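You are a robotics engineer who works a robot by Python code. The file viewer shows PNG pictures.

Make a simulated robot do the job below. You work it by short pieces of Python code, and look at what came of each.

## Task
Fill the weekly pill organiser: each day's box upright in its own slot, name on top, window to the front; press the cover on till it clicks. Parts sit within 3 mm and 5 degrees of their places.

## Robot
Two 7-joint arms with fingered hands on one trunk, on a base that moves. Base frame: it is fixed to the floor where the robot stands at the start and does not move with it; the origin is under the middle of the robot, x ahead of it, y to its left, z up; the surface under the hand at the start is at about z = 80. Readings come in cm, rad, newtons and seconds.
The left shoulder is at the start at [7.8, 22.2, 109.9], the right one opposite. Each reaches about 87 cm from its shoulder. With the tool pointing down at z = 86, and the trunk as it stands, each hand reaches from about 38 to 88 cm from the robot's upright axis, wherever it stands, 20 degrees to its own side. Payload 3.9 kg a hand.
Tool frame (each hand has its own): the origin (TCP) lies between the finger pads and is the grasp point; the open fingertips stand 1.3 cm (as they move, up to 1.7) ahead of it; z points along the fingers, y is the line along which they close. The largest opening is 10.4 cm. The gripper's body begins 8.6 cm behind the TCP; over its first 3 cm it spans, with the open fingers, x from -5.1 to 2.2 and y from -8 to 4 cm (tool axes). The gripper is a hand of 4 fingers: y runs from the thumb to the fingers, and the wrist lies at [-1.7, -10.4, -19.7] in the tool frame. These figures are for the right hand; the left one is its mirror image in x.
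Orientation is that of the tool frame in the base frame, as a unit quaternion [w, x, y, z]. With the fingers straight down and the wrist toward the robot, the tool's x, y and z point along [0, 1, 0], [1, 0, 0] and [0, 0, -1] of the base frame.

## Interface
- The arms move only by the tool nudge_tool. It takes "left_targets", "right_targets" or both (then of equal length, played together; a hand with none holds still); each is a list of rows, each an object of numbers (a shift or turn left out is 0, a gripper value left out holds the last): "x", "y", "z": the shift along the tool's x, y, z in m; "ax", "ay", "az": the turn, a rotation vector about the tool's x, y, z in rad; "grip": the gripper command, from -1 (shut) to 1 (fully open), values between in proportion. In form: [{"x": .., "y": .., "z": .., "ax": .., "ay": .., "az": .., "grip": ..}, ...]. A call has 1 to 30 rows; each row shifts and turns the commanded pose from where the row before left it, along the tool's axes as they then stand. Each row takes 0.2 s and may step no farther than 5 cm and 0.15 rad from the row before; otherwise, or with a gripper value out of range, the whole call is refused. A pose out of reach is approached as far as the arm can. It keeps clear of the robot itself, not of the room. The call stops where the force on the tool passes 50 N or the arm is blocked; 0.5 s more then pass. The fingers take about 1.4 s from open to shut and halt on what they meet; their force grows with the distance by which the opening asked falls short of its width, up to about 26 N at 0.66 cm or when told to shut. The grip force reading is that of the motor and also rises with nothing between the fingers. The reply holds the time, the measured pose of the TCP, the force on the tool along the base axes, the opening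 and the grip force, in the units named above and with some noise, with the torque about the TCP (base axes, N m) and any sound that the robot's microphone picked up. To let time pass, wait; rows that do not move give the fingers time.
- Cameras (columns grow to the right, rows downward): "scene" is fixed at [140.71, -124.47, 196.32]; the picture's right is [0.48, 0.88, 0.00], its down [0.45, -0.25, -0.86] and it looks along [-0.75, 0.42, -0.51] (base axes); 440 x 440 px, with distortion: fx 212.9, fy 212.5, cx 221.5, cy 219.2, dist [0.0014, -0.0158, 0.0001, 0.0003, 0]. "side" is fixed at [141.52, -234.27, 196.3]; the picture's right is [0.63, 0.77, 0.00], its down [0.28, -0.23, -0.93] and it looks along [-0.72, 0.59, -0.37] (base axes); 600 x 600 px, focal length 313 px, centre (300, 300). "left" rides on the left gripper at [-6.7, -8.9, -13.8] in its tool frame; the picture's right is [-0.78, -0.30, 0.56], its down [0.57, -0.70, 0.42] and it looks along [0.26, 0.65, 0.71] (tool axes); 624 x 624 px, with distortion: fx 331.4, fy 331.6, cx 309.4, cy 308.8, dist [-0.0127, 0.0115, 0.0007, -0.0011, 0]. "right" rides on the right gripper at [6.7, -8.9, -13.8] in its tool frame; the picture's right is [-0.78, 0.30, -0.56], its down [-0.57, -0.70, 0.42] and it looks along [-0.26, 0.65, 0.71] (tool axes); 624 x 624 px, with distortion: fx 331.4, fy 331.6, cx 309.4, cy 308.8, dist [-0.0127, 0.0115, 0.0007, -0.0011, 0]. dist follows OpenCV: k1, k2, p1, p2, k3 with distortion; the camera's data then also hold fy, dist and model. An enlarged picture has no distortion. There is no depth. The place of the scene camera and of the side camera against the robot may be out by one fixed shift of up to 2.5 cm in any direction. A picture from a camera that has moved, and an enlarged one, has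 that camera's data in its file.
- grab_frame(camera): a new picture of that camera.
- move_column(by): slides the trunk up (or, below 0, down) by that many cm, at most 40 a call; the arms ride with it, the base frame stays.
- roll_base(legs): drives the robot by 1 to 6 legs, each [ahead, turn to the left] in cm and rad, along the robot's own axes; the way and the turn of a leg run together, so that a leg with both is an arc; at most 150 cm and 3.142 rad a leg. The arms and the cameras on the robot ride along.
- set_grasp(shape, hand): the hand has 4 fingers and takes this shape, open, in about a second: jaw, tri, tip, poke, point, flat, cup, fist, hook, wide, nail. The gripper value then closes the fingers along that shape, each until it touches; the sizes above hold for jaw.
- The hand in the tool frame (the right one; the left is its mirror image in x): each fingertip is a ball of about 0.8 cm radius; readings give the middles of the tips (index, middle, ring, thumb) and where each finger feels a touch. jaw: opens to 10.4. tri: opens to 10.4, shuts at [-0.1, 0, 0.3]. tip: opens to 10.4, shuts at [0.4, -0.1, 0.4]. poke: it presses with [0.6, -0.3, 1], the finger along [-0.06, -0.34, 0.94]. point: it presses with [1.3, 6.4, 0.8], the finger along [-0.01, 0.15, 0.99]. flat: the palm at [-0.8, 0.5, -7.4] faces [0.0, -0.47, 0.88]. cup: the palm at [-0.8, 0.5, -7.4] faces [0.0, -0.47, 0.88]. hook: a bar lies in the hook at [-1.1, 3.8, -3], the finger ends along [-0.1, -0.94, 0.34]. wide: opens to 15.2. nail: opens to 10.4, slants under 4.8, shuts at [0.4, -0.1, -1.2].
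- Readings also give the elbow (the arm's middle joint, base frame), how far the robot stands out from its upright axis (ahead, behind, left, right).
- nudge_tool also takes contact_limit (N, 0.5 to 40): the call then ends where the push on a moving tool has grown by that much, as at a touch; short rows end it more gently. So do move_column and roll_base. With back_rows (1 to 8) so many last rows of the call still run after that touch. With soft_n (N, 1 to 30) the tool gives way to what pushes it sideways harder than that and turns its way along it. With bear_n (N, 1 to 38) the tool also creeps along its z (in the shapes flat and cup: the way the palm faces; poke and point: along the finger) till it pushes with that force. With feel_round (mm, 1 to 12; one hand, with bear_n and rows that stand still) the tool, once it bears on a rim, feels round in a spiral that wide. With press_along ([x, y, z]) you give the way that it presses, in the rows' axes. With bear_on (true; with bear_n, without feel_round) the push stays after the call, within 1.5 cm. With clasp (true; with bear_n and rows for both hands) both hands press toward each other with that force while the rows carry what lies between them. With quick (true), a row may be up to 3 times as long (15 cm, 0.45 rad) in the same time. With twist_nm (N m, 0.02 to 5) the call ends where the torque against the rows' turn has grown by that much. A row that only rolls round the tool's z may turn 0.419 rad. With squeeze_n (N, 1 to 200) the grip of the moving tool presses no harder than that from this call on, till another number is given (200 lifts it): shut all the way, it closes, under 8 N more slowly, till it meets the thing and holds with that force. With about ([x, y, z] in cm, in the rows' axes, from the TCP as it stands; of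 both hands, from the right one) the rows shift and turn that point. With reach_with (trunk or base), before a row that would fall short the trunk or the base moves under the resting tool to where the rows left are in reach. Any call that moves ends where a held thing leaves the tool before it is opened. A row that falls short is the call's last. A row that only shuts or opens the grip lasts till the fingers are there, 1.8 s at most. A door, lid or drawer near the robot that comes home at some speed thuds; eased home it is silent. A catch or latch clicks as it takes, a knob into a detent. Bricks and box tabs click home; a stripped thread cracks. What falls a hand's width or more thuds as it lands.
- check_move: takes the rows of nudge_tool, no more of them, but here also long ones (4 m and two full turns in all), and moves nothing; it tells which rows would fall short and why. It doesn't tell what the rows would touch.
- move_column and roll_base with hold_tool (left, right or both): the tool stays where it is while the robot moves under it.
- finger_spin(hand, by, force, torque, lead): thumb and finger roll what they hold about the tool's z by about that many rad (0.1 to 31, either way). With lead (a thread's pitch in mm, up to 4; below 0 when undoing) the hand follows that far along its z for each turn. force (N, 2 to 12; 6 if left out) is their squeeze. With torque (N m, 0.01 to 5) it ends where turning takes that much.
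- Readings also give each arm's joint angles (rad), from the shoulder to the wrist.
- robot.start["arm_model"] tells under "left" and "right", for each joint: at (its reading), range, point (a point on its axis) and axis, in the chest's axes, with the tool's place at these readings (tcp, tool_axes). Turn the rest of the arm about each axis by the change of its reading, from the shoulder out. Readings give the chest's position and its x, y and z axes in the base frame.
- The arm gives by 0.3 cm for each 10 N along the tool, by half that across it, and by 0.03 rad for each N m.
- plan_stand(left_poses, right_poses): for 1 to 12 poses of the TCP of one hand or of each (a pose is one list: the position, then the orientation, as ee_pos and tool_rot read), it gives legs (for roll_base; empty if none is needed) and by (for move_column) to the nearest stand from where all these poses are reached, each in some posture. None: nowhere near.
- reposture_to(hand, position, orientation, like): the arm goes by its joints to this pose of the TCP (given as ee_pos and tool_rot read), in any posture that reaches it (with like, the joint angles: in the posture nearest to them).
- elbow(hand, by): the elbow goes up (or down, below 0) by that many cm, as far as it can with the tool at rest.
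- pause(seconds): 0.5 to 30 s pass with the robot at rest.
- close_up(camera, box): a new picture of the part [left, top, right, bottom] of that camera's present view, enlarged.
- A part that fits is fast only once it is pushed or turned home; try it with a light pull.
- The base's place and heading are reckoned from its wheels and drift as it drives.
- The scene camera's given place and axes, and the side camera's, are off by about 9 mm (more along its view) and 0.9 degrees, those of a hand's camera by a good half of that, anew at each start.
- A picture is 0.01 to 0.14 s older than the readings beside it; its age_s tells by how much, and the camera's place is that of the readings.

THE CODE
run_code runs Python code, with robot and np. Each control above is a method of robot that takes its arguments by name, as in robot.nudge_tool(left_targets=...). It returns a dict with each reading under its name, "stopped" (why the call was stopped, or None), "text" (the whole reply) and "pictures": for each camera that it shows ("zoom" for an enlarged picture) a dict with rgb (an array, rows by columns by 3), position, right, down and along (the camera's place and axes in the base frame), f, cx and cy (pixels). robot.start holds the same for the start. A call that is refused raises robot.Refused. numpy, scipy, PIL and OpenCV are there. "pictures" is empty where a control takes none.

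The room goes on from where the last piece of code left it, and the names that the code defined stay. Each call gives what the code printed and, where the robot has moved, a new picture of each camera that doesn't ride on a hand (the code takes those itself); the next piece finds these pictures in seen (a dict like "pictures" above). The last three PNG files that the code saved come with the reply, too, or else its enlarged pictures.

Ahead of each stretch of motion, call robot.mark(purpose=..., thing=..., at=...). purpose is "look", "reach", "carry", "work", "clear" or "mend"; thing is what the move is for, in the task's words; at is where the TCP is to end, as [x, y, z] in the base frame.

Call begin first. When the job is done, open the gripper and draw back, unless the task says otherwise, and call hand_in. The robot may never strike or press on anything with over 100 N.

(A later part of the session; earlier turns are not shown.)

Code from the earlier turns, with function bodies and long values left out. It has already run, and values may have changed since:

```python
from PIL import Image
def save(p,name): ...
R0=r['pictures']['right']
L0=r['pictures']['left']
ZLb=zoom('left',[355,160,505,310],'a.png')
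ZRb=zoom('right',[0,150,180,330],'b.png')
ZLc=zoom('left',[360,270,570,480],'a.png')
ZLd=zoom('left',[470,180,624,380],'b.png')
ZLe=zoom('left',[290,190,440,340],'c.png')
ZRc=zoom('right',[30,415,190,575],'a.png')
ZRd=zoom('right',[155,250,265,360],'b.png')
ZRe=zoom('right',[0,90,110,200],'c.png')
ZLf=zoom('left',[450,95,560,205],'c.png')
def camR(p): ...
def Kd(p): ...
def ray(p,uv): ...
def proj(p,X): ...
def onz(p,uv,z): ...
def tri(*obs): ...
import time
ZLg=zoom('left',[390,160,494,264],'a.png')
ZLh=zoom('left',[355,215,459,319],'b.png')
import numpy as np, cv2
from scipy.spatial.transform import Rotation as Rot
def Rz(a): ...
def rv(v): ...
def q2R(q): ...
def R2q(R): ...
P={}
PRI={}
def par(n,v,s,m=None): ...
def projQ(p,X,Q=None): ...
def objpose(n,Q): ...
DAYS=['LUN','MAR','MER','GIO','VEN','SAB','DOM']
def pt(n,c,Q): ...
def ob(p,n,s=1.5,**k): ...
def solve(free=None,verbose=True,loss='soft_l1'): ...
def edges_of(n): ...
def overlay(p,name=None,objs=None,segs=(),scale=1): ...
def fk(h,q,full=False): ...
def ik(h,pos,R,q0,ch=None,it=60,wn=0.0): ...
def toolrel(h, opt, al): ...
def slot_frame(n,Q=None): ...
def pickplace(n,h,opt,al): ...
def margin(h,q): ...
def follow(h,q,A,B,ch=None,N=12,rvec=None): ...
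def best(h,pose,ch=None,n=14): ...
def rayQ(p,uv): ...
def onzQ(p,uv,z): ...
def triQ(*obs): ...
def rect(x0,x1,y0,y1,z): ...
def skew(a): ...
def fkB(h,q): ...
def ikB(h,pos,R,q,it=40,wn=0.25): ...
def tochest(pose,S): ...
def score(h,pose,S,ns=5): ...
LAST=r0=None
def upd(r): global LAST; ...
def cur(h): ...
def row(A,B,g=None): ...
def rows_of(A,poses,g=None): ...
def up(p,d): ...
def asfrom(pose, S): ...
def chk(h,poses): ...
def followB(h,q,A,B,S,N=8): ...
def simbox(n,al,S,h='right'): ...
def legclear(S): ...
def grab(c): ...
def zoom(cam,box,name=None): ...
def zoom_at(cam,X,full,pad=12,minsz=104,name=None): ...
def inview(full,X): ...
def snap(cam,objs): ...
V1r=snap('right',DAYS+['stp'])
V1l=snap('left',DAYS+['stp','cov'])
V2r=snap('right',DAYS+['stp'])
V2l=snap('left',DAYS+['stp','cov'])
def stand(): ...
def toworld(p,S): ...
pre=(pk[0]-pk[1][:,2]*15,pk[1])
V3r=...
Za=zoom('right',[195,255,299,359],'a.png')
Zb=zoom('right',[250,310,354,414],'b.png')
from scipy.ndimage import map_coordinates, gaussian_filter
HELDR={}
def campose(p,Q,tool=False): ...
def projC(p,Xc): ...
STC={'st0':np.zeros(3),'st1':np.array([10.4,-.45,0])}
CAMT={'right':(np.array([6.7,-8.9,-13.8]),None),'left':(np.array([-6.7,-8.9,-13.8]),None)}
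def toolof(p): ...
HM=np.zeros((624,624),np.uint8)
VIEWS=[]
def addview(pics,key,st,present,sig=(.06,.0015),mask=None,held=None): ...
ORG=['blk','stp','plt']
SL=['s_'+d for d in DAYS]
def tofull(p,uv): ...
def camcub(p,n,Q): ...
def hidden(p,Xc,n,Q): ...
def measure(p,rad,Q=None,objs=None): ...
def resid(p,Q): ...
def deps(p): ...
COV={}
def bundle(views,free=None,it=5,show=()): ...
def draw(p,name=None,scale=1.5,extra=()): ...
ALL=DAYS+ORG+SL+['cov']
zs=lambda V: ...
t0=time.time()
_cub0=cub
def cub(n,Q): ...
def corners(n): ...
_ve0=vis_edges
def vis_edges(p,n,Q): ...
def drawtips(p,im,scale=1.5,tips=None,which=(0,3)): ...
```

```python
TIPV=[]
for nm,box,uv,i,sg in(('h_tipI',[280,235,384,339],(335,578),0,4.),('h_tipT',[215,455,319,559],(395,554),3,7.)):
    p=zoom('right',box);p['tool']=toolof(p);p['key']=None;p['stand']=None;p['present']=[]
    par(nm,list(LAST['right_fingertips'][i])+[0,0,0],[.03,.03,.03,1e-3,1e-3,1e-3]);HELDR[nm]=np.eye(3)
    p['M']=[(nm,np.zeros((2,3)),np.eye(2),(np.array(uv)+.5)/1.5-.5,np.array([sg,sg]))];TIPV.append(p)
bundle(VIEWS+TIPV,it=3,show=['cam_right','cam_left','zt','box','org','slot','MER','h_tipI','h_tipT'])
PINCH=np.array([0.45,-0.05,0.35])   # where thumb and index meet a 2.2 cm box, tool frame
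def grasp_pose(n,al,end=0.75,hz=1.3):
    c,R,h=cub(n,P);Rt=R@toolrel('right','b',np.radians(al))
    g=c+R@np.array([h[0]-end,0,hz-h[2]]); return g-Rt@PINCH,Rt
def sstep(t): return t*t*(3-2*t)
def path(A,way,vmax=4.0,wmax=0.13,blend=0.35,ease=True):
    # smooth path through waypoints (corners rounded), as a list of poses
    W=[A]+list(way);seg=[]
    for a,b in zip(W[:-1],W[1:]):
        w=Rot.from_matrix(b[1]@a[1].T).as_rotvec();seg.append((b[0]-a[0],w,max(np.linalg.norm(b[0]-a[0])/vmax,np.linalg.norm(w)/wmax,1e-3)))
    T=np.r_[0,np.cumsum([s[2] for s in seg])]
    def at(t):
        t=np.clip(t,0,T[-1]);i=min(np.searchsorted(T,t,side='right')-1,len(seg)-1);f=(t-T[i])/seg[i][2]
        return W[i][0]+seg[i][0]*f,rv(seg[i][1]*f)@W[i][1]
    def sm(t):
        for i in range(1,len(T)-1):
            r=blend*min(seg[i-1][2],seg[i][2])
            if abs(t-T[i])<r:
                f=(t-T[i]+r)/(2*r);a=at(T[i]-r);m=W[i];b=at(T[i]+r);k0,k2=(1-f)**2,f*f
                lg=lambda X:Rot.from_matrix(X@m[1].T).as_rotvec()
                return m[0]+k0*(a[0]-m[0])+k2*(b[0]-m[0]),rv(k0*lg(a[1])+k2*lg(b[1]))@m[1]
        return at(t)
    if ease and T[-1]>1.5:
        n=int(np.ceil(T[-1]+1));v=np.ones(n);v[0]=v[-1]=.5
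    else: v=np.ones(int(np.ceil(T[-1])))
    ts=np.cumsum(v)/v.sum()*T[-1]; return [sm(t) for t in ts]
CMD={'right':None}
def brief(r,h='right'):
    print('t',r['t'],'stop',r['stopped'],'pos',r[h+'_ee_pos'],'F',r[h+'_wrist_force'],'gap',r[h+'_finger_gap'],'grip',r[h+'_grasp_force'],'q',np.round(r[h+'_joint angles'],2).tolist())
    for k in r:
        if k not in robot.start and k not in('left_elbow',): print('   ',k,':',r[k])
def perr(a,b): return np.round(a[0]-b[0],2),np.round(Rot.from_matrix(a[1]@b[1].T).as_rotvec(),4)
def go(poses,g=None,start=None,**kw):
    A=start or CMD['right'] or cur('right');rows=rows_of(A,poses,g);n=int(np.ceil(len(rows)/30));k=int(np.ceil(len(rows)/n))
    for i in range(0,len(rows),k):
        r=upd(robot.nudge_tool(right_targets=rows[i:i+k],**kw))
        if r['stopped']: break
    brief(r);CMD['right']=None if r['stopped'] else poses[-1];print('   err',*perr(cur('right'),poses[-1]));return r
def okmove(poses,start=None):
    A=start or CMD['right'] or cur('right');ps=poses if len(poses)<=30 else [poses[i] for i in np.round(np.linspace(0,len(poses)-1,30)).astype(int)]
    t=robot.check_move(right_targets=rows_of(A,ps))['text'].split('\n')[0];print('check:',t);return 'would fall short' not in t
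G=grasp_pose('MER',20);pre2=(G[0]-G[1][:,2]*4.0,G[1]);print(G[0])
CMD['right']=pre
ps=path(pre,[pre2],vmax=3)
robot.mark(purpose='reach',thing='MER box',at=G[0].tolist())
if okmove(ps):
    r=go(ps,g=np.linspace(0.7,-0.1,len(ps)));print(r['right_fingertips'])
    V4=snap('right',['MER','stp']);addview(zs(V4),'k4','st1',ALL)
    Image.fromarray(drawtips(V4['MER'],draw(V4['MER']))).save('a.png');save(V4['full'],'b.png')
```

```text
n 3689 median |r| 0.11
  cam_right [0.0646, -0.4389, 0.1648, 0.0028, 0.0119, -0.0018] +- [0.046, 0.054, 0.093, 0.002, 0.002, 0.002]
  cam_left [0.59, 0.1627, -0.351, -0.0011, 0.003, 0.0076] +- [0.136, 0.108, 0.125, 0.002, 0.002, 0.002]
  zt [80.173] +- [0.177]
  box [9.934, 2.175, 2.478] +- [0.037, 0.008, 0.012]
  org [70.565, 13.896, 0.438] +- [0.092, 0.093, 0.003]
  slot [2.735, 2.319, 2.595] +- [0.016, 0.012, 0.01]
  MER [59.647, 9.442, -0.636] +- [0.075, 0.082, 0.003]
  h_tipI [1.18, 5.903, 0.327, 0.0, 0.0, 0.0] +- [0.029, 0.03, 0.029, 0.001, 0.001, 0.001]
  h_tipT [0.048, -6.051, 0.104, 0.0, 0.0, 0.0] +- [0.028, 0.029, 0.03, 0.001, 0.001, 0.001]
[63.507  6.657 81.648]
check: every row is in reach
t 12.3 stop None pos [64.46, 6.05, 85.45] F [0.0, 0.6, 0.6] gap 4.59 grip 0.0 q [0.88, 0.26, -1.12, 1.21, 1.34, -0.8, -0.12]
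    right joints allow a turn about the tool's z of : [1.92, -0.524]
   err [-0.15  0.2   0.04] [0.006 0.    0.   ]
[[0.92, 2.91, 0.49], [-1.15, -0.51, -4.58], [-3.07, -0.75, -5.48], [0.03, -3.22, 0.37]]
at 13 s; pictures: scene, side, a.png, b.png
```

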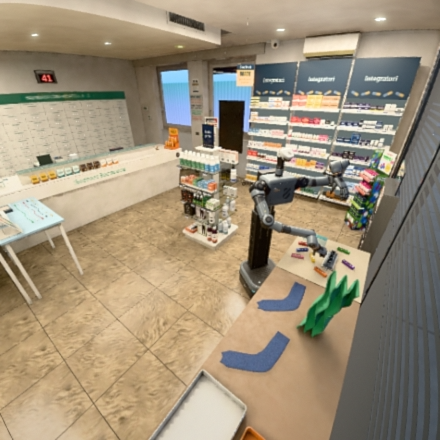

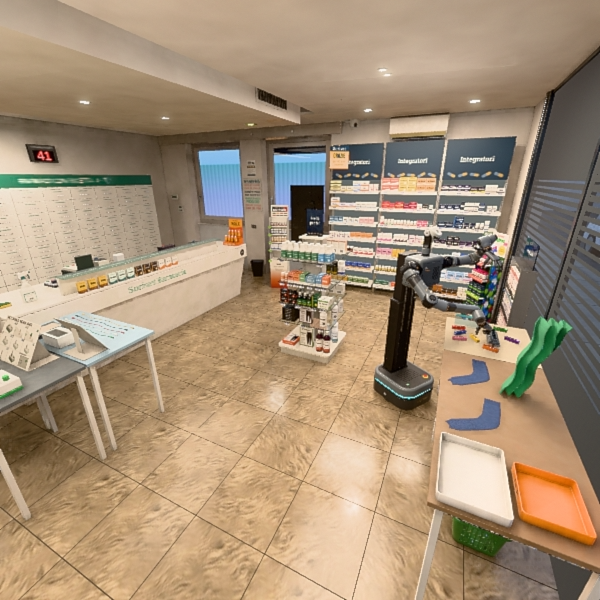

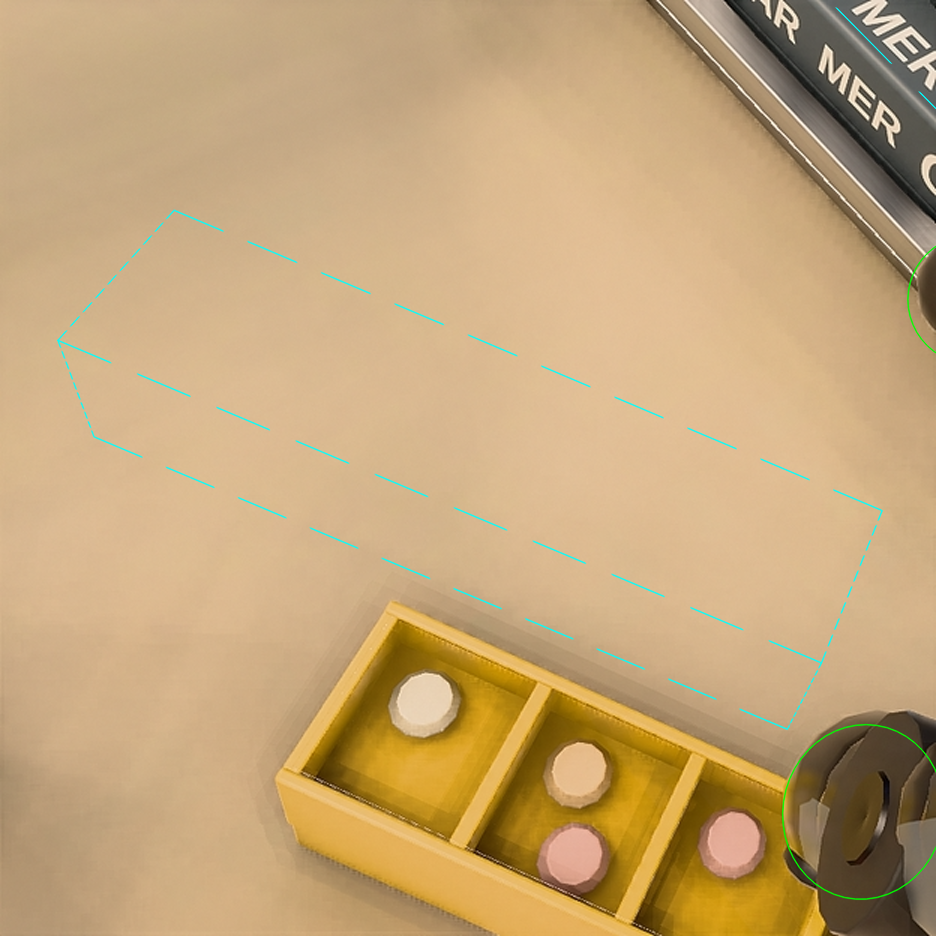

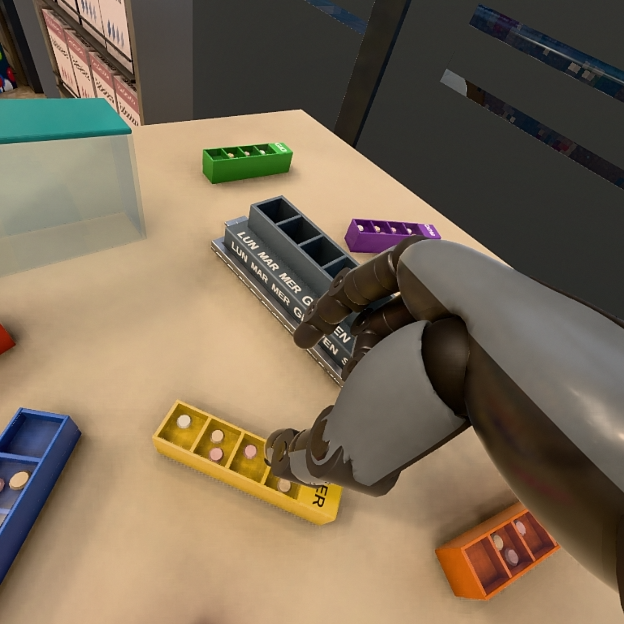

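```python
f=grab('right');f['present']=ALL;f['tool']=toolof(f);draw(f,'a.png')
l=grab('left');l['present']=ALL;l['tool']=toolof(l);draw(l,'b.png')
s=zoom('scene',[290,232,350,292]);s['present']=ALL;draw(s,'c.png',2)
print(f['position'],V4['full']['position'],V4['MER']['position'],P['MER']);print(LAST['text'])
```

```text
[ 57.9   -0.31 100.61] [ 57.9   -0.31 100.6 ] [ 57.9   -0.31 100.61] [59.647  9.442 -0.636]
t: 12.3
left_ee_pos: [56.09, 20.34, 130.5]
left_tool_rot: [-0.001, 0.757, 0.654, 0.0]
left_wrist_force: [-0.9, -0.2, -0.3]
left_ft_torque: [-0.02, -0.04, -0.02]
left_finger_gap: 10.37
left_grasp_force: 0.0
left_shape: jaw
left_fingertips: [[-1.18, 5.91, 0.27], [1.16, 5.99, 0.42], [3.56, 6.03, 0.0], [-0.01, -6.0, 0.11]]
left_joint angles: [0.417, 1.477, 0.367, 2.089, -1.639, 1.745, -2.552]
left_elbow: [31.84, 47.03, 130.02]
right_ee_pos: [64.46, 6.05, 85.45]
right_tool_rot: [-0.166, 0.307, 0.935, 0.057]
right_wrist_force: [0.0, 0.6, 0.6]
right_ft_torque: [0.01, 0.0, -0.02]
right_finger_gap: 4.59
right_grasp_force: 0.0
right_shape: tip
right_fingertips: [[0.92, 2.91, 0.49], [-1.15, -0.51, -4.58], [-3.07, -0.75, -5.48], [0.03, -3.22, 0.37]]
right_joint angles: [0.881, 0.255, -1.122, 1.213, 1.335, -0.801, -0.119]
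right_elbow: [37.98, -28.44, 112.19]
right joints allow a turn about the tool's z of: [1.92, -0.524]
trunk travel left (down, up): [-74.7, 19.3]
robot x, y, heading: [10.36, -0.45, -0.146]
stands out: [60.9, 24.4, 57.8, 30.6]
chest position: [10.14, -0.76, 129.39]
chest axes: [[0.9895, -0.1447, -0.0001], [0.1447, 0.9895, -0.0002], [0.0002, 0.0001, 1.0]]
at 13 s; pictures: a.png, b.png, c.png
```

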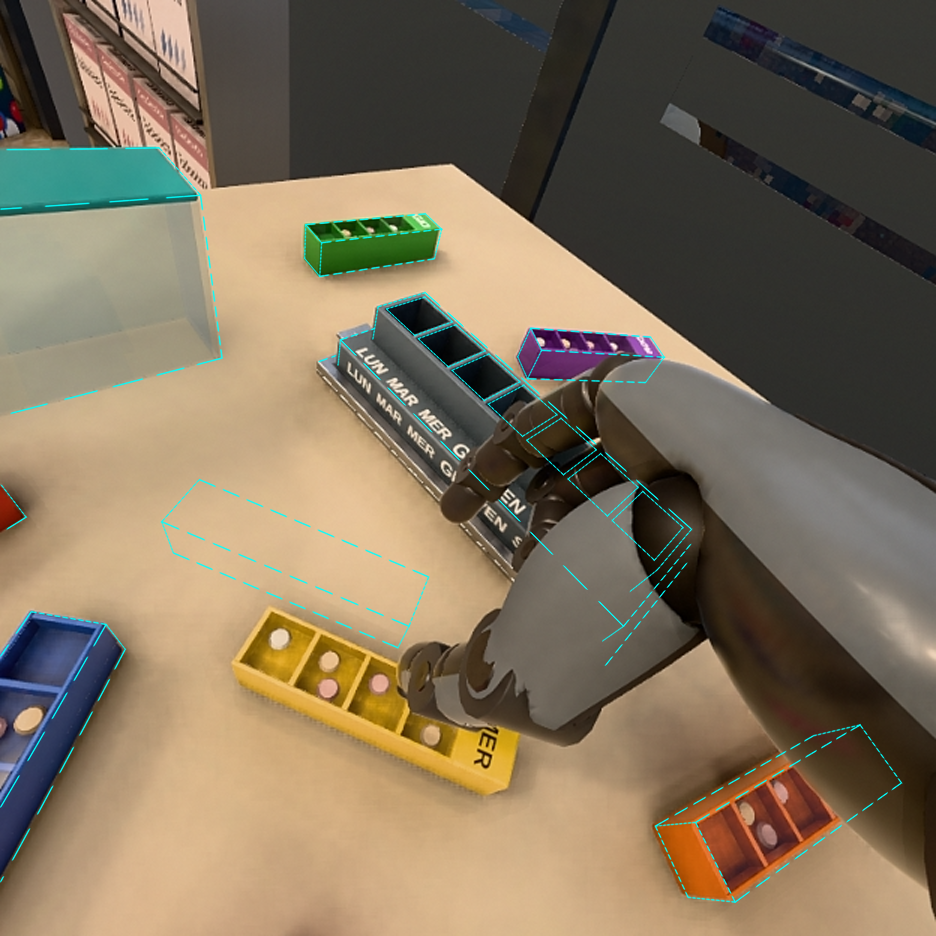

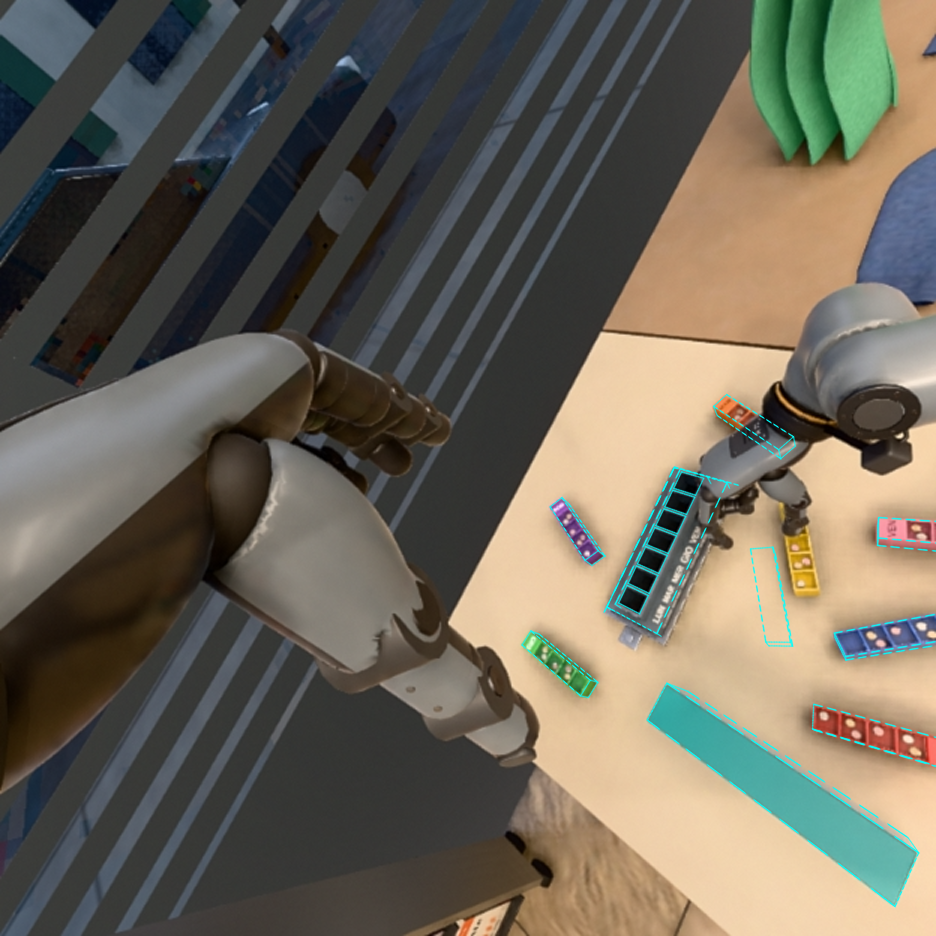

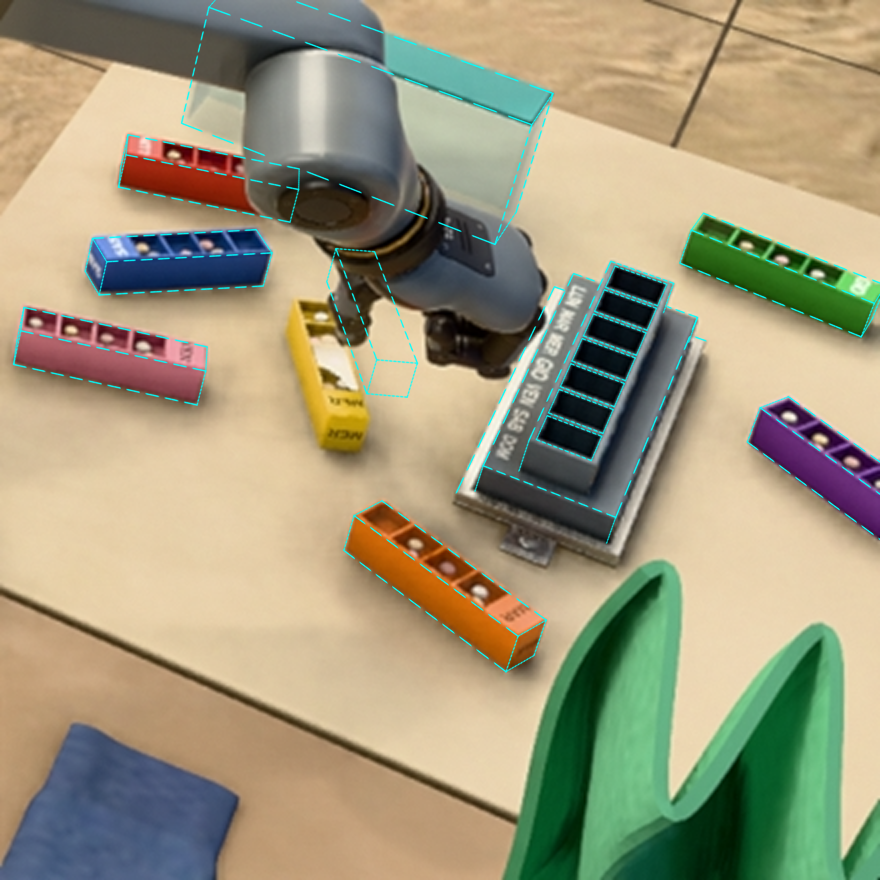

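```python
def forget(n,views):
    for p in views:
        p['present']=[m for m in p['present'] if m!=n]
        if 'M' in p: p['M']=[m for m in p['M'] if m[0]!=n]
VIEWS[:]=[p for p in VIEWS if p['key']!='k4'];forget('MER',VIEWS)
zt=P['zt'][0];H=P['box'][2]
a=onzQ(f,(270/1.5,607/1.5),zt+H);b=onzQ(f,(233/1.5,663/1.5),zt+H);c=onzQ(f,(488/1.5,793/1.5),zt+H)
u=(c-b)/np.linalg.norm(c-b);ctr=(a+b)/2+u*P['box'][0]/2;print(a,b,c,ctr,np.arctan2(u[1],u[0]))
par('MER',[ctr[0],ctr[1],np.arctan2(u[1],u[0])],[20,20,3])
HM2=np.zeros((624,624),np.uint8)  # half-shut hand
cv2.fillPoly(HM2,[np.array([(288,335),(315,280),(400,228),(450,230),(624,310),(624,624),(590,600),(500,510),(465,440),(395,502),(330,495),(272,482),(258,455),(268,425),(315,405),(340,370),(335,335),(300,355)])],1)
V4=snap('right',['MER','stp','GIO','SAB','MAR']);addview(zs(V4),'k4','st1',ALL,mask=HM2)
for rad in(.3,.12):
    for p in zs(V4): measure(p,rad)
    bundle(zs(V4),free=['MER','k4'],it=3,show=['MER','k4'])
draw(V4['MER'],'a.png')
G=grasp_pose('MER',20);pre2=(G[0]-G[1][:,2]*3.2,G[1]);print(G[0],pre2[0])
ps=path(CMD['right'],[pre2],vmax=2.5)
robot.mark(purpose='reach',thing='MER box',at=G[0].tolist())
if okmove(ps):
    r=go(ps,g=-0.2);print(r['right_fingertips'])
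    V5=snap('right',['MER','stp','GIO']);addview(zs(V5),'k5','st1',ALL,mask=HM2)
    Image.fromarray(drawtips(V5['MER'],draw(V5['MER']))).save('b.png');save(V5['full'],'c.png')
```

```text
[58.361  7.392 82.651] [57.062  5.751 82.651] [64.12  -0.22  82.651] [61.504  3.364 82.651] -0.7021642553286407
n 306 median |r| 0.48
  MER [61.567, 3.436, -0.708] +- [0.014, 0.014, 0.004]
  k4 [0.071, -0.051, 0.076, -0.001, 0.001, 0.0] +- [0.009, 0.008, 0.01, 0.001, 0.001, 0.0]
n 289 median |r| 0.3
  MER [61.584, 3.453, -0.704] +- [0.012, 0.011, 0.003]
  k4 [0.073, -0.05, 0.081, -0.001, 0.001, 0.0] +- [0.008, 0.008, 0.009, 0.0, 0.001, 0.0]
[65.244  0.409 81.648] [66.078 -0.299 84.655]
check: every row is in reach
t 13.8 stop None pos [66.01, -0.46, 84.55] F [0.7, -0.2, -0.1] gap 3.94 grip 0.0 q [0.83, 0.37, -1.07, 1.25, 1.36, -0.8, -0.17]
    right joints allow a turn about the tool's z of : [2.094, -0.524]
   err [-0.07 -0.16 -0.1 ] [ 0.001 -0.005 -0.001]
[[0.94, 2.68, 0.54], [-1.09, -0.3, -4.58], [-3.0, -0.69, -5.37], [0.12, -2.85, 0.29]]
at 14 s; pictures: scene, side, a.png, b.png, c.png
```

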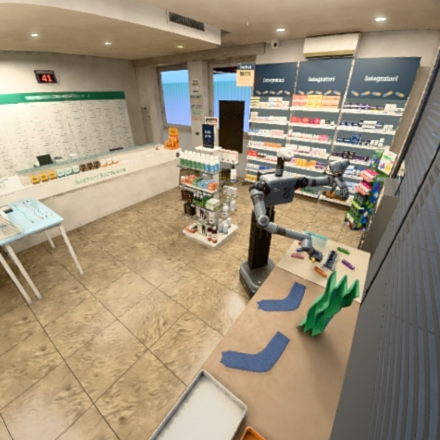

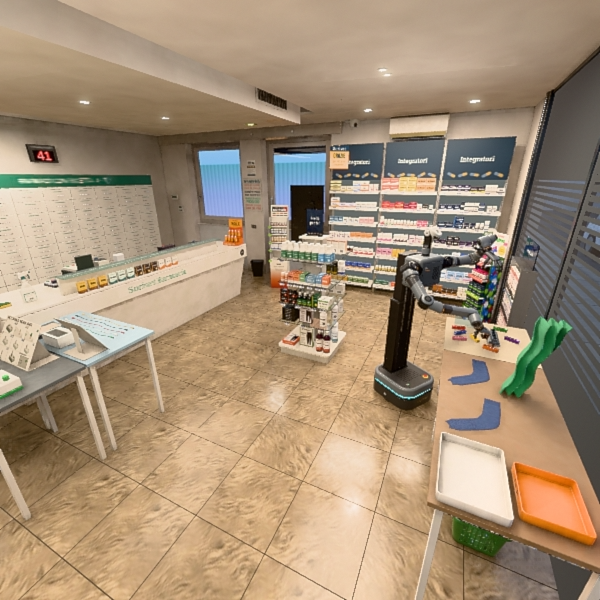

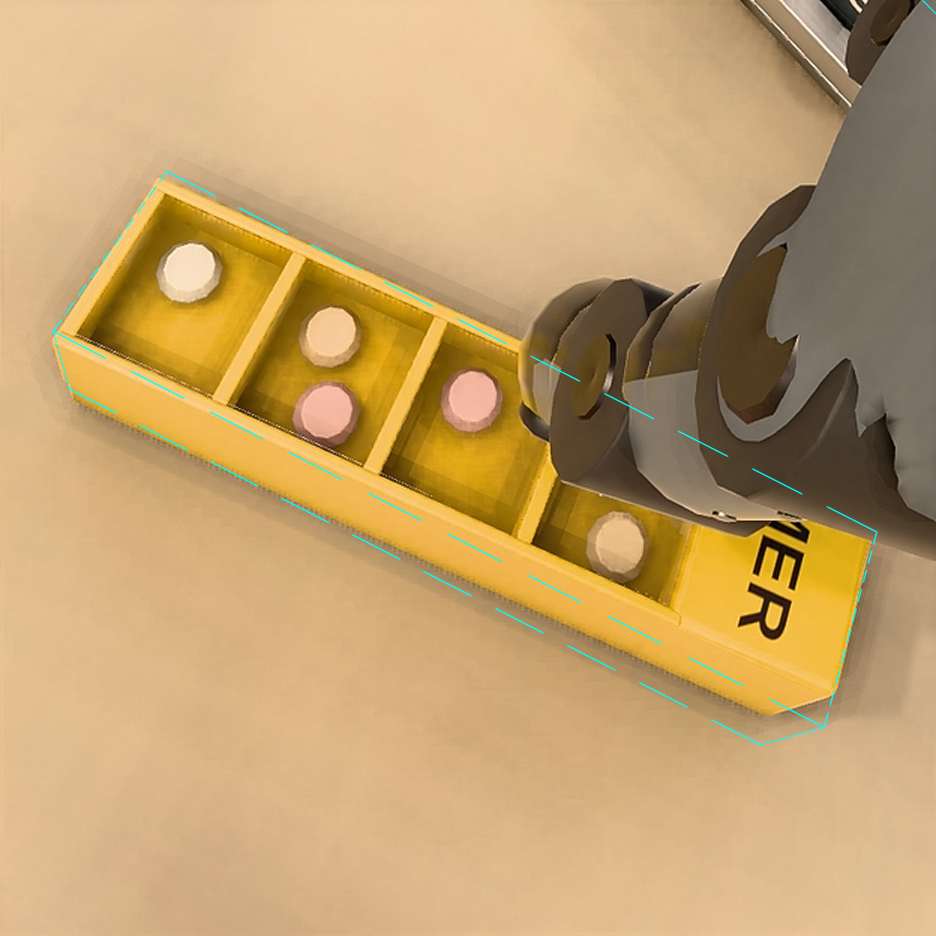

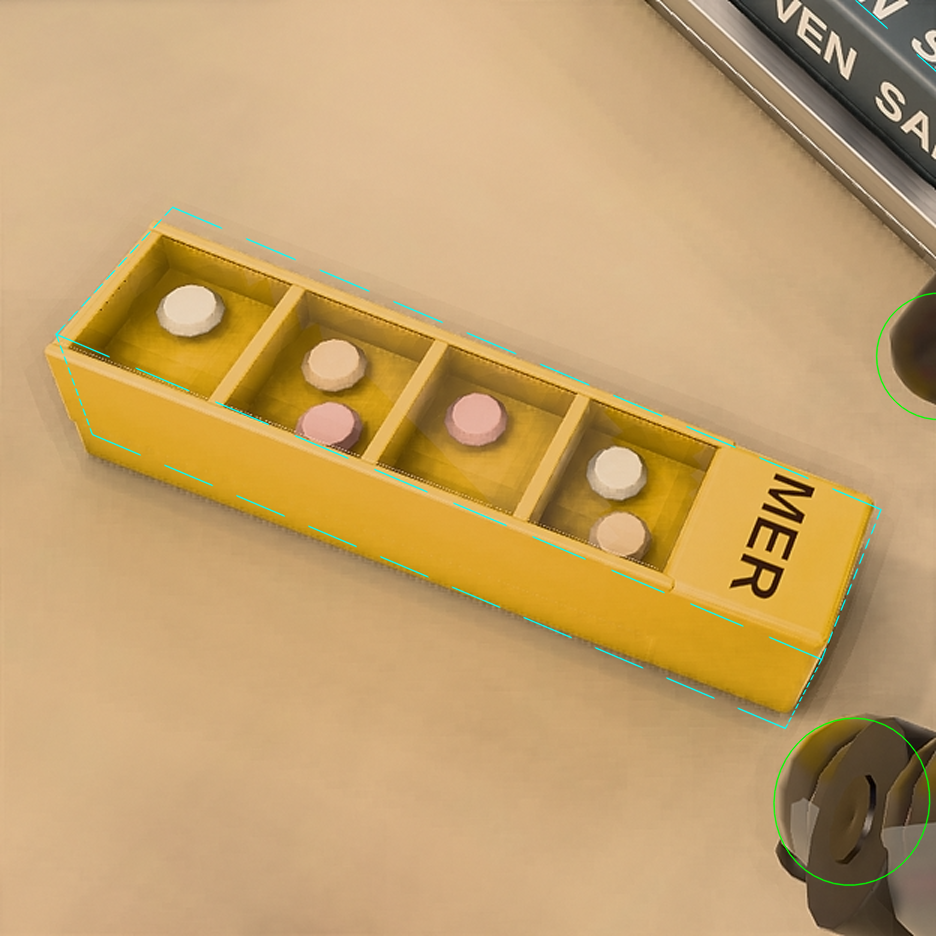

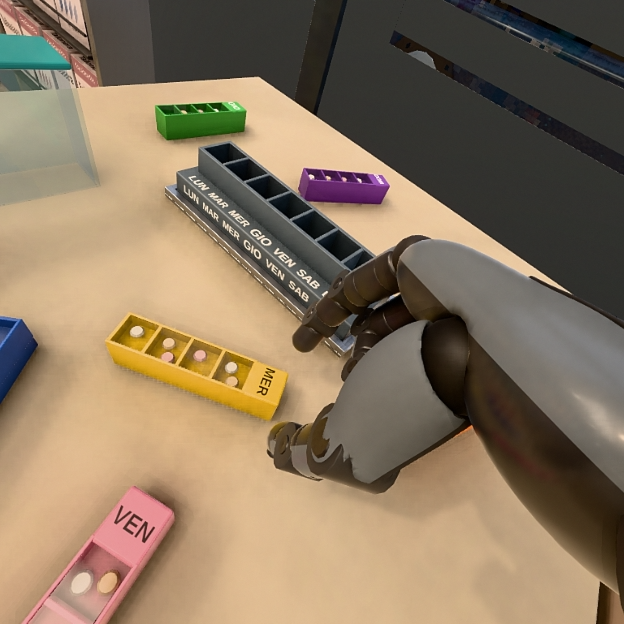

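```python
def init_box(n,p,sc,bM,bR,nM,nR):
    X=[onzQ(p,((u+.5)/sc-.5,(v+.5)/sc-.5),P['zt'][0]+P['box'][2]) for u,v in(bM,bR,nM,nR)];c=np.mean(X,0);u=X[2]+X[3]-X[0]-X[1]
    par(n,[c[0],c[1],np.arctan2(u[1],u[0])],[20,20,3]);print(n,P[n])
init_box('MER',V5['MER'],1.5,(155,224),(45,347),(877,497),(825,642))
for rad in(.15,.08):
    for p in zs(V4)+zs(V5): measure(p,rad)
    bundle(zs(V4)+zs(V5),free=['MER','k4','k5'],it=3,show=['MER','k4','k5'])
bundle(VIEWS+TIPV,it=2,show=['cam_right','zt','box','org','slot','MER','k3r','k4','k5'])
draw(V5['MER'],'a.png');draw(V5['stp'],'b.png');
```

```text
MER [61.532  3.443 -0.66 ]
n 463 median |r| 0.36
  MER [61.572, 3.448, -0.661] +- [0.012, 0.012, 0.003]
  k4 [0.073, -0.046, 0.087, -0.002, 0.001, -0.0] +- [0.008, 0.007, 0.009, 0.0, 0.001, 0.0]
  k5 [0.026, -0.024, 0.119, -0.0, -0.0, -0.002] +- [0.016, 0.016, 0.02, 0.001, 0.001, 0.001]
n 487 median |r| 0.28
  MER [61.605, 3.456, -0.661] +- [0.01, 0.009, 0.002]
  k4 [0.088, -0.046, 0.093, -0.002, 0.001, 0.0] +- [0.008, 0.007, 0.009, 0.0, 0.001, 0.0]
  k5 [0.062, -0.035, 0.135, 0.0, -0.001, -0.002] +- [0.013, 0.014, 0.017, 0.001, 0.001, 0.0]
n 3734 median |r| 0.12
  cam_right [0.0707, -0.4412, 0.1659, 0.0026, 0.0118, -0.0018] +- [0.043, 0.05, 0.091, 0.001, 0.002, 0.002]
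  zt [80.005] +- [0.128]
  box [9.966, 2.18, 2.505] +- [0.026, 0.006, 0.01]
  org [70.562, 13.993, 0.438] +- [0.075, 0.071, 0.003]
  slot [2.748, 2.33, 2.606] +- [0.013, 0.01, 0.007]
  MER [61.567, 3.501, -0.661] +- [0.057, 0.056, 0.003]
  k3r [-0.054, 0.03, -0.013, 0.0, -0.0, 0.0] +- [0.036, 0.035, 0.031, 0.001, 0.001, 0.001]
  k4 [0.033, -0.008, 0.009, -0.001, 0.001, 0.001] +- [0.036, 0.035, 0.037, 0.001, 0.001, 0.001]
  k5 [0.014, -0.023, 0.051, 0.0, -0.001, -0.001] +- [0.035, 0.036, 0.039, 0.001, 0.001, 0.001]
at 14 s; pictures: a.png, b.png
```

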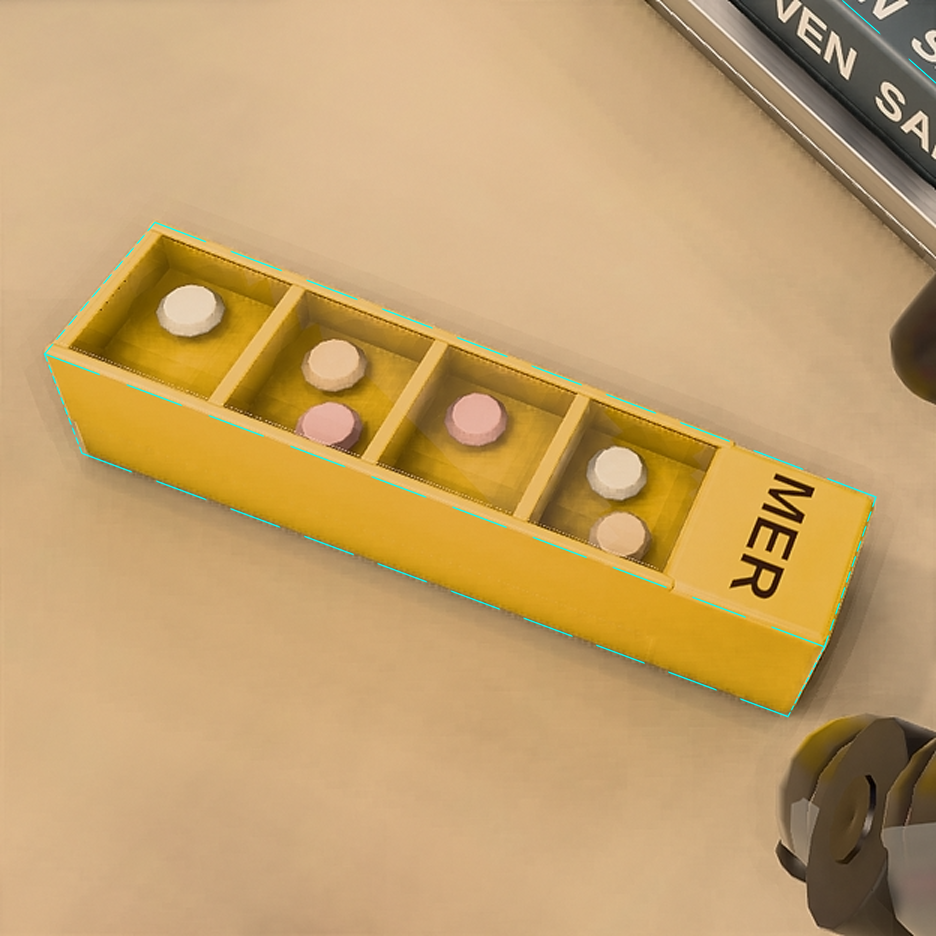

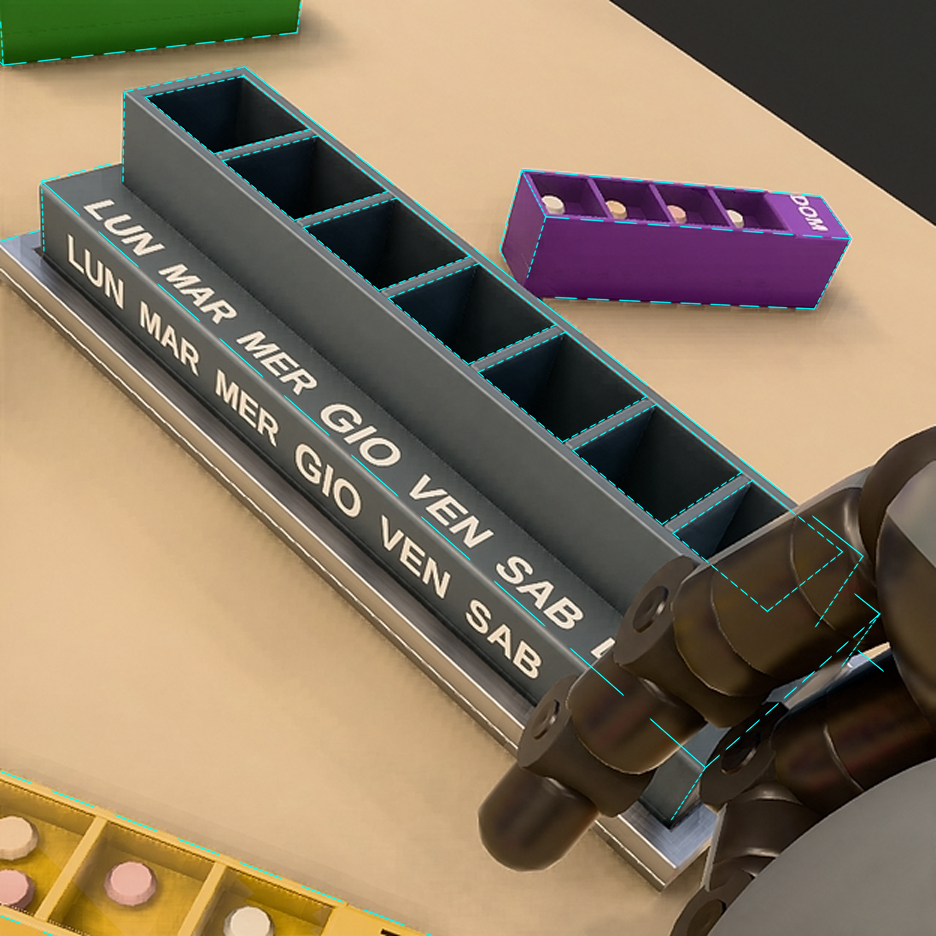

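```python
TI=np.array([0.83,1.8,0.5]);TT=np.array([0.05,-2.0,0.33]);PINCH=(TI+TT)/2
def pinchframe(a,b):
    y=(a-b)/np.linalg.norm(a-b);z=np.array([0,0,1.])-y*y[2];z/=np.linalg.norm(z);return np.c_[np.cross(y,z),y,z]
PF=pinchframe(TI,TT)
def grasp_pose(n,al,end=0.75,hz=1.3):
    c,R,h=cub(n,P);Rt=R@toolrel('right','b',np.radians(al))@PF.T
    g=c+R@np.array([h[0]-end,0,hz-h[2]]); return g-Rt@PINCH,Rt
def sethold(n,T):
    c,R,h=cub(n,P);k='h_'+n;HELDR[k]=T[1].T@R;par(k,np.r_[T[1].T@(c-T[0]),0,0,0],[.4,.4,.4,.1,.1,.1]);return k
def slot_pose(n,hgt,off=(0,0)):
    # tool pose that puts the held box upright with its foot hgt above the slot's rim
    c,R,_=cub('s_'+n,P);Rb=R@np.c_[[0,0,1],[0,1,0],[-1,0,0]];hc,hR,h=cub('h_'+n,P)
    Rt=Rb@hR.T;return c+R@np.array([off[0],off[1],hgt+h[0]])-Rt@hc,Rt
def hand_spheres(gap=2.2):
    e=(gap-2.2)/2
    return np.array([(.83,1.8+e,.5,.8),(.9,2.9+e*.8,-1.2,1.),(1,4+e*.4,-3.6,1.1),(.05,-2-e,.33,.85),(0,-3.4-e*.8,-1.2,1.05),(0,-4.6-e*.4,-4,1.3),(0,-4,-7,2.),(-1.1,3.3,-2.6,1.),(-3.3,3.3,-2.7,1.),(-3,-.7,-5.3,.9),(-1.3,0,-8,3.7),(-1.5,-4,-11,3.8),(-1.7,-7,-15,4.2),(-1.7,-10.4,-19.7,5.),(6.9,-9.6,-14.6,2.6)])
def boxdist(X,c,R,h):
    d=np.abs((X-c)@R)-h;return np.linalg.norm(np.maximum(d,0),axis=1)+np.minimum(d.max(1),0)
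def clear(poses,present,held=None,gap=2.2,skip=0,skipend=0):
    Sx=hand_spheres(gap);out={}
    if held:
        c,R,h=cub(held,P);g=np.array([(a,b,d) for a in np.linspace(-1,1,9) for b in(-1,1) for d in(-1,1)]);B=np.c_[c+(g*h)@R.T,np.zeros(len(g))]
    for i,(T,Rt) in enumerate(poses):
        if i<skip or i>=len(poses)-skipend: continue
        for tag,A in[('hand',Sx)]+([('box',B)] if held else []):
            X=T+A[:,:3]@Rt.T
            for n in ['table']+[m for m in present if m[:2]!='s_']:
                d=(X[:,2]-P['zt'][0] if n=='table' else boxdist(X,*cub(n,P)))-A[:,3];j=int(d.argmin())
                if d[j]<out.get((tag,n),(9,))[0]: out[tag,n]=(round(float(d[j]),2),i,j)
    print('clear:',{k:v for k,v in sorted(out.items(),key=lambda a:a[1][0]) if v[0]<3});return min([v[0] for v in out.values()]+[9])
PRESENT=list(ALL)
G=grasp_pose('MER',20);print(G[0])
ps=path(CMD['right'],[(G[0]-G[1][:,2]*1.6,G[1]),G],vmax=1.2,wmax=.1)
clear(ps,PRESENT,gap=3.9)
robot.mark(purpose='reach',thing='MER box',at=G[0].tolist())
if okmove(ps):
    r=go(ps)
    f=grab('right');z=zoom_at('right',corners('MER'),f,pad=40);z['present']=PRESENT;z['tool']=toolof(z);Image.fromarray(drawtips(z,draw(z))).save('a.png')
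    T=cur('right');c,R,h=cub('MER',P);print('tips in box frame',[R.T@(T[0]+T[1]@np.array(r['right_fingertips'][i])-c) for i in(0,3)])
```

```text
[65.35   0.548 81.541]
clear: {('hand', 'table'): (0.47, 3, 3), ('hand', 'MER'): (0.83, 3, 3), ('hand', 'MAR'): (1.89, 2, 8), ('hand', 'stp'): (2.59, 3, 7), ('hand', 'plt'): (2.59, 3, 1), ('hand', 'VEN'): (2.62, 3, 4)}
check: every row is in reach
t 15.0 stop None pos [65.32, 0.5, 81.47] F [-0.5, 0.6, 0.7] gap 3.94 grip 0.1 q [0.77, 0.34, -1.12, 1.26, 1.15, -0.7, 0.11]
    right joints allow a turn about the tool's z of : [1.745, -0.698]
   err [-0.03 -0.05 -0.07] [ 0.002  0.001 -0.002]
tips in box frame [array([ 4.308,  2.771, -0.046]), array([ 4.01 , -2.816,  0.063])]
at 15 s; pictures: scene, side, a.png
```

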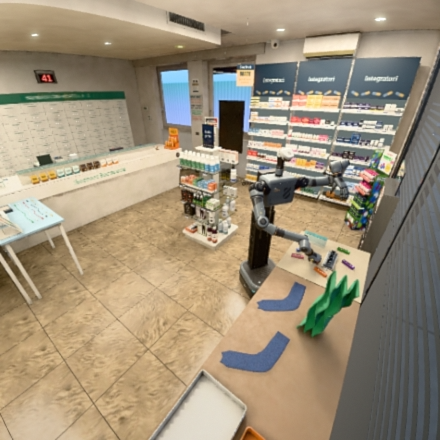

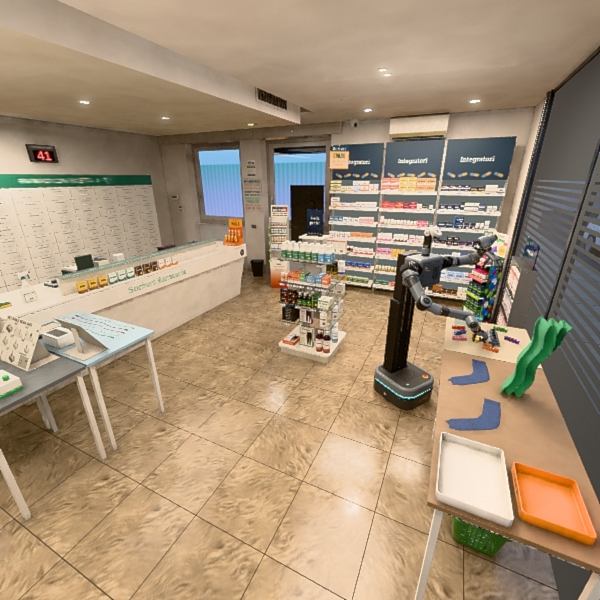

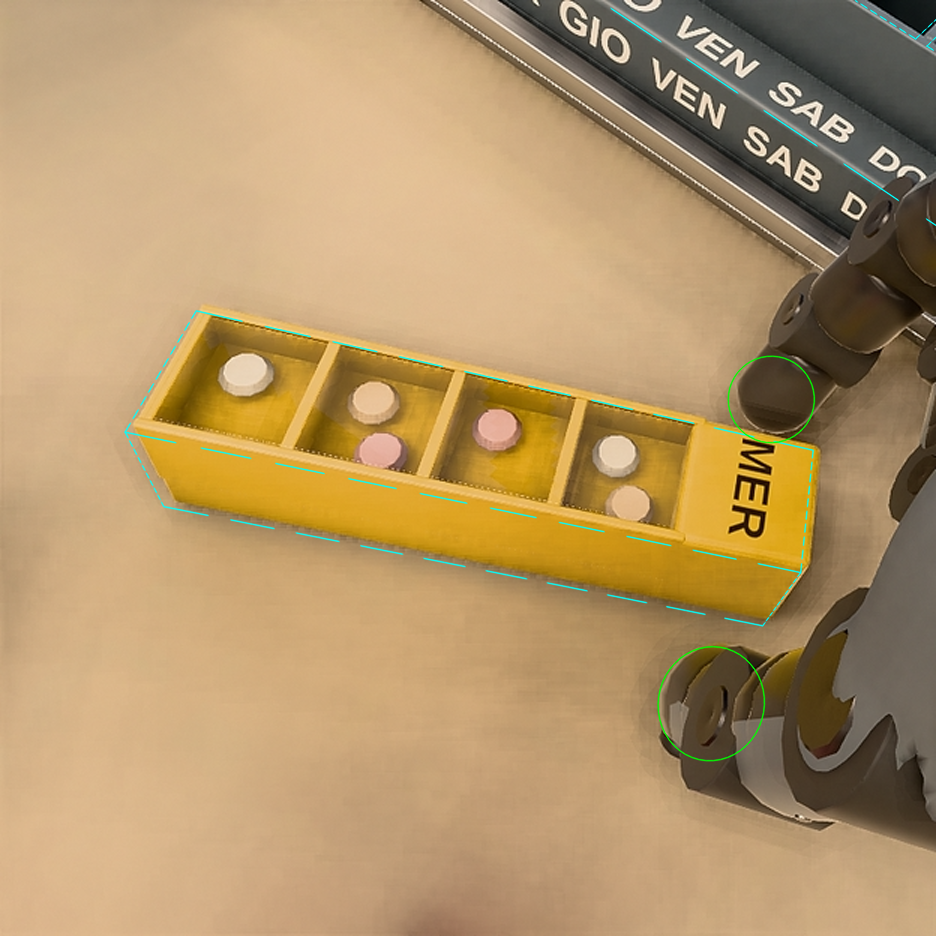

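```python
r=upd(robot.nudge_tool(right_targets=[{'grip':-1}],squeeze_n=16));brief(r);print(r['right_fingertips'])
HM3=np.zeros((624,624),np.uint8)  # hand pinching a box
cv2.fillPoly(HM3,[np.array([(290,350),(305,305),(340,270),(400,228),(450,230),(624,310),(624,624),(590,600),(500,510),(465,440),(395,492),(330,478),(285,455),(272,425),(283,400),(320,392),(338,372),(335,335),(315,362)])],1)
k=sethold('MER',cur('right'));PRESENT.remove('MER')
def heldcorners(k):
    T,Rt=cur('right');return T+corners(k)@Rt.T
def fit_held(k,key,st,extra=(),rads=(.2,.1),mask=None):
    f=grab('right');z=zoom_at('right',heldcorners(k),f,pad=16);zz=[z]+[zoom_at('right',X,f,pad=10) for X in extra]
    addview(zz,key,st,PRESENT,mask=HM3 if mask is None else mask,held=k,sig=(.1,.002))
    for rad in rads:
        for p in zz: measure(p,rad)
        bundle(zz,free=[k,key],it=3,show=[k,key] if rad==rads[-1] else ())
    return f,zz
f,zz=fit_held(k,'k6','st1',extra=[corners('stp')]);print(PRI[k][0])
Image.fromarray(drawtips(zz[0],draw(zz[0]))).save('a.png');save(f,'b.png')
c,R,h=cub(k,P);print('tips in box frame',[R.T@(np.array(r['right_fingertips'][i])-c) for i in(0,3)])
```

```text
t 16.7 stop None pos [65.34, 0.54, 81.49] F [0.4, 0.1, 0.3] gap 1.36 grip 16.2 q [0.77, 0.34, -1.12, 1.26, 1.15, -0.7, 0.11]
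    left_mean force : [0.09, 0.01, 0.03]
    right_mean force : [-0.07, 0.03, 0.19]
    right_touch : [[0.67, 0.71, 0.43], None, None, [-0.08, -1.47, 0.29]]
    right joints allow a turn about the tool's z of : [1.745, -0.698]
[[0.74, 1.16, 0.34], [-1.06, -0.24, -5.21], [-2.94, -0.7, -6.03], [-0.24, -1.93, 0.24]]
n 132 median |r| 0.84
n 108 median |r| 0.21
  h_MER [4.151, -0.965, 1.853, 0.016, 0.095, 0.026] +- [0.025, 0.027, 0.057, 0.019, 0.046, 0.019]
  k6 [-0.079, 0.08, -0.132, -0.0, 0.001, -0.0] +- [0.025, 0.032, 0.027, 0.001, 0.001, 0.001]
[ 4.319 -0.957  1.866  0.     0.     0.   ]
tips in box frame [array([4.08 , 1.221, 0.548]), array([ 4.306, -2.013,  0.47 ])]
at 17 s; pictures: scene, side, a.png, b.png
```

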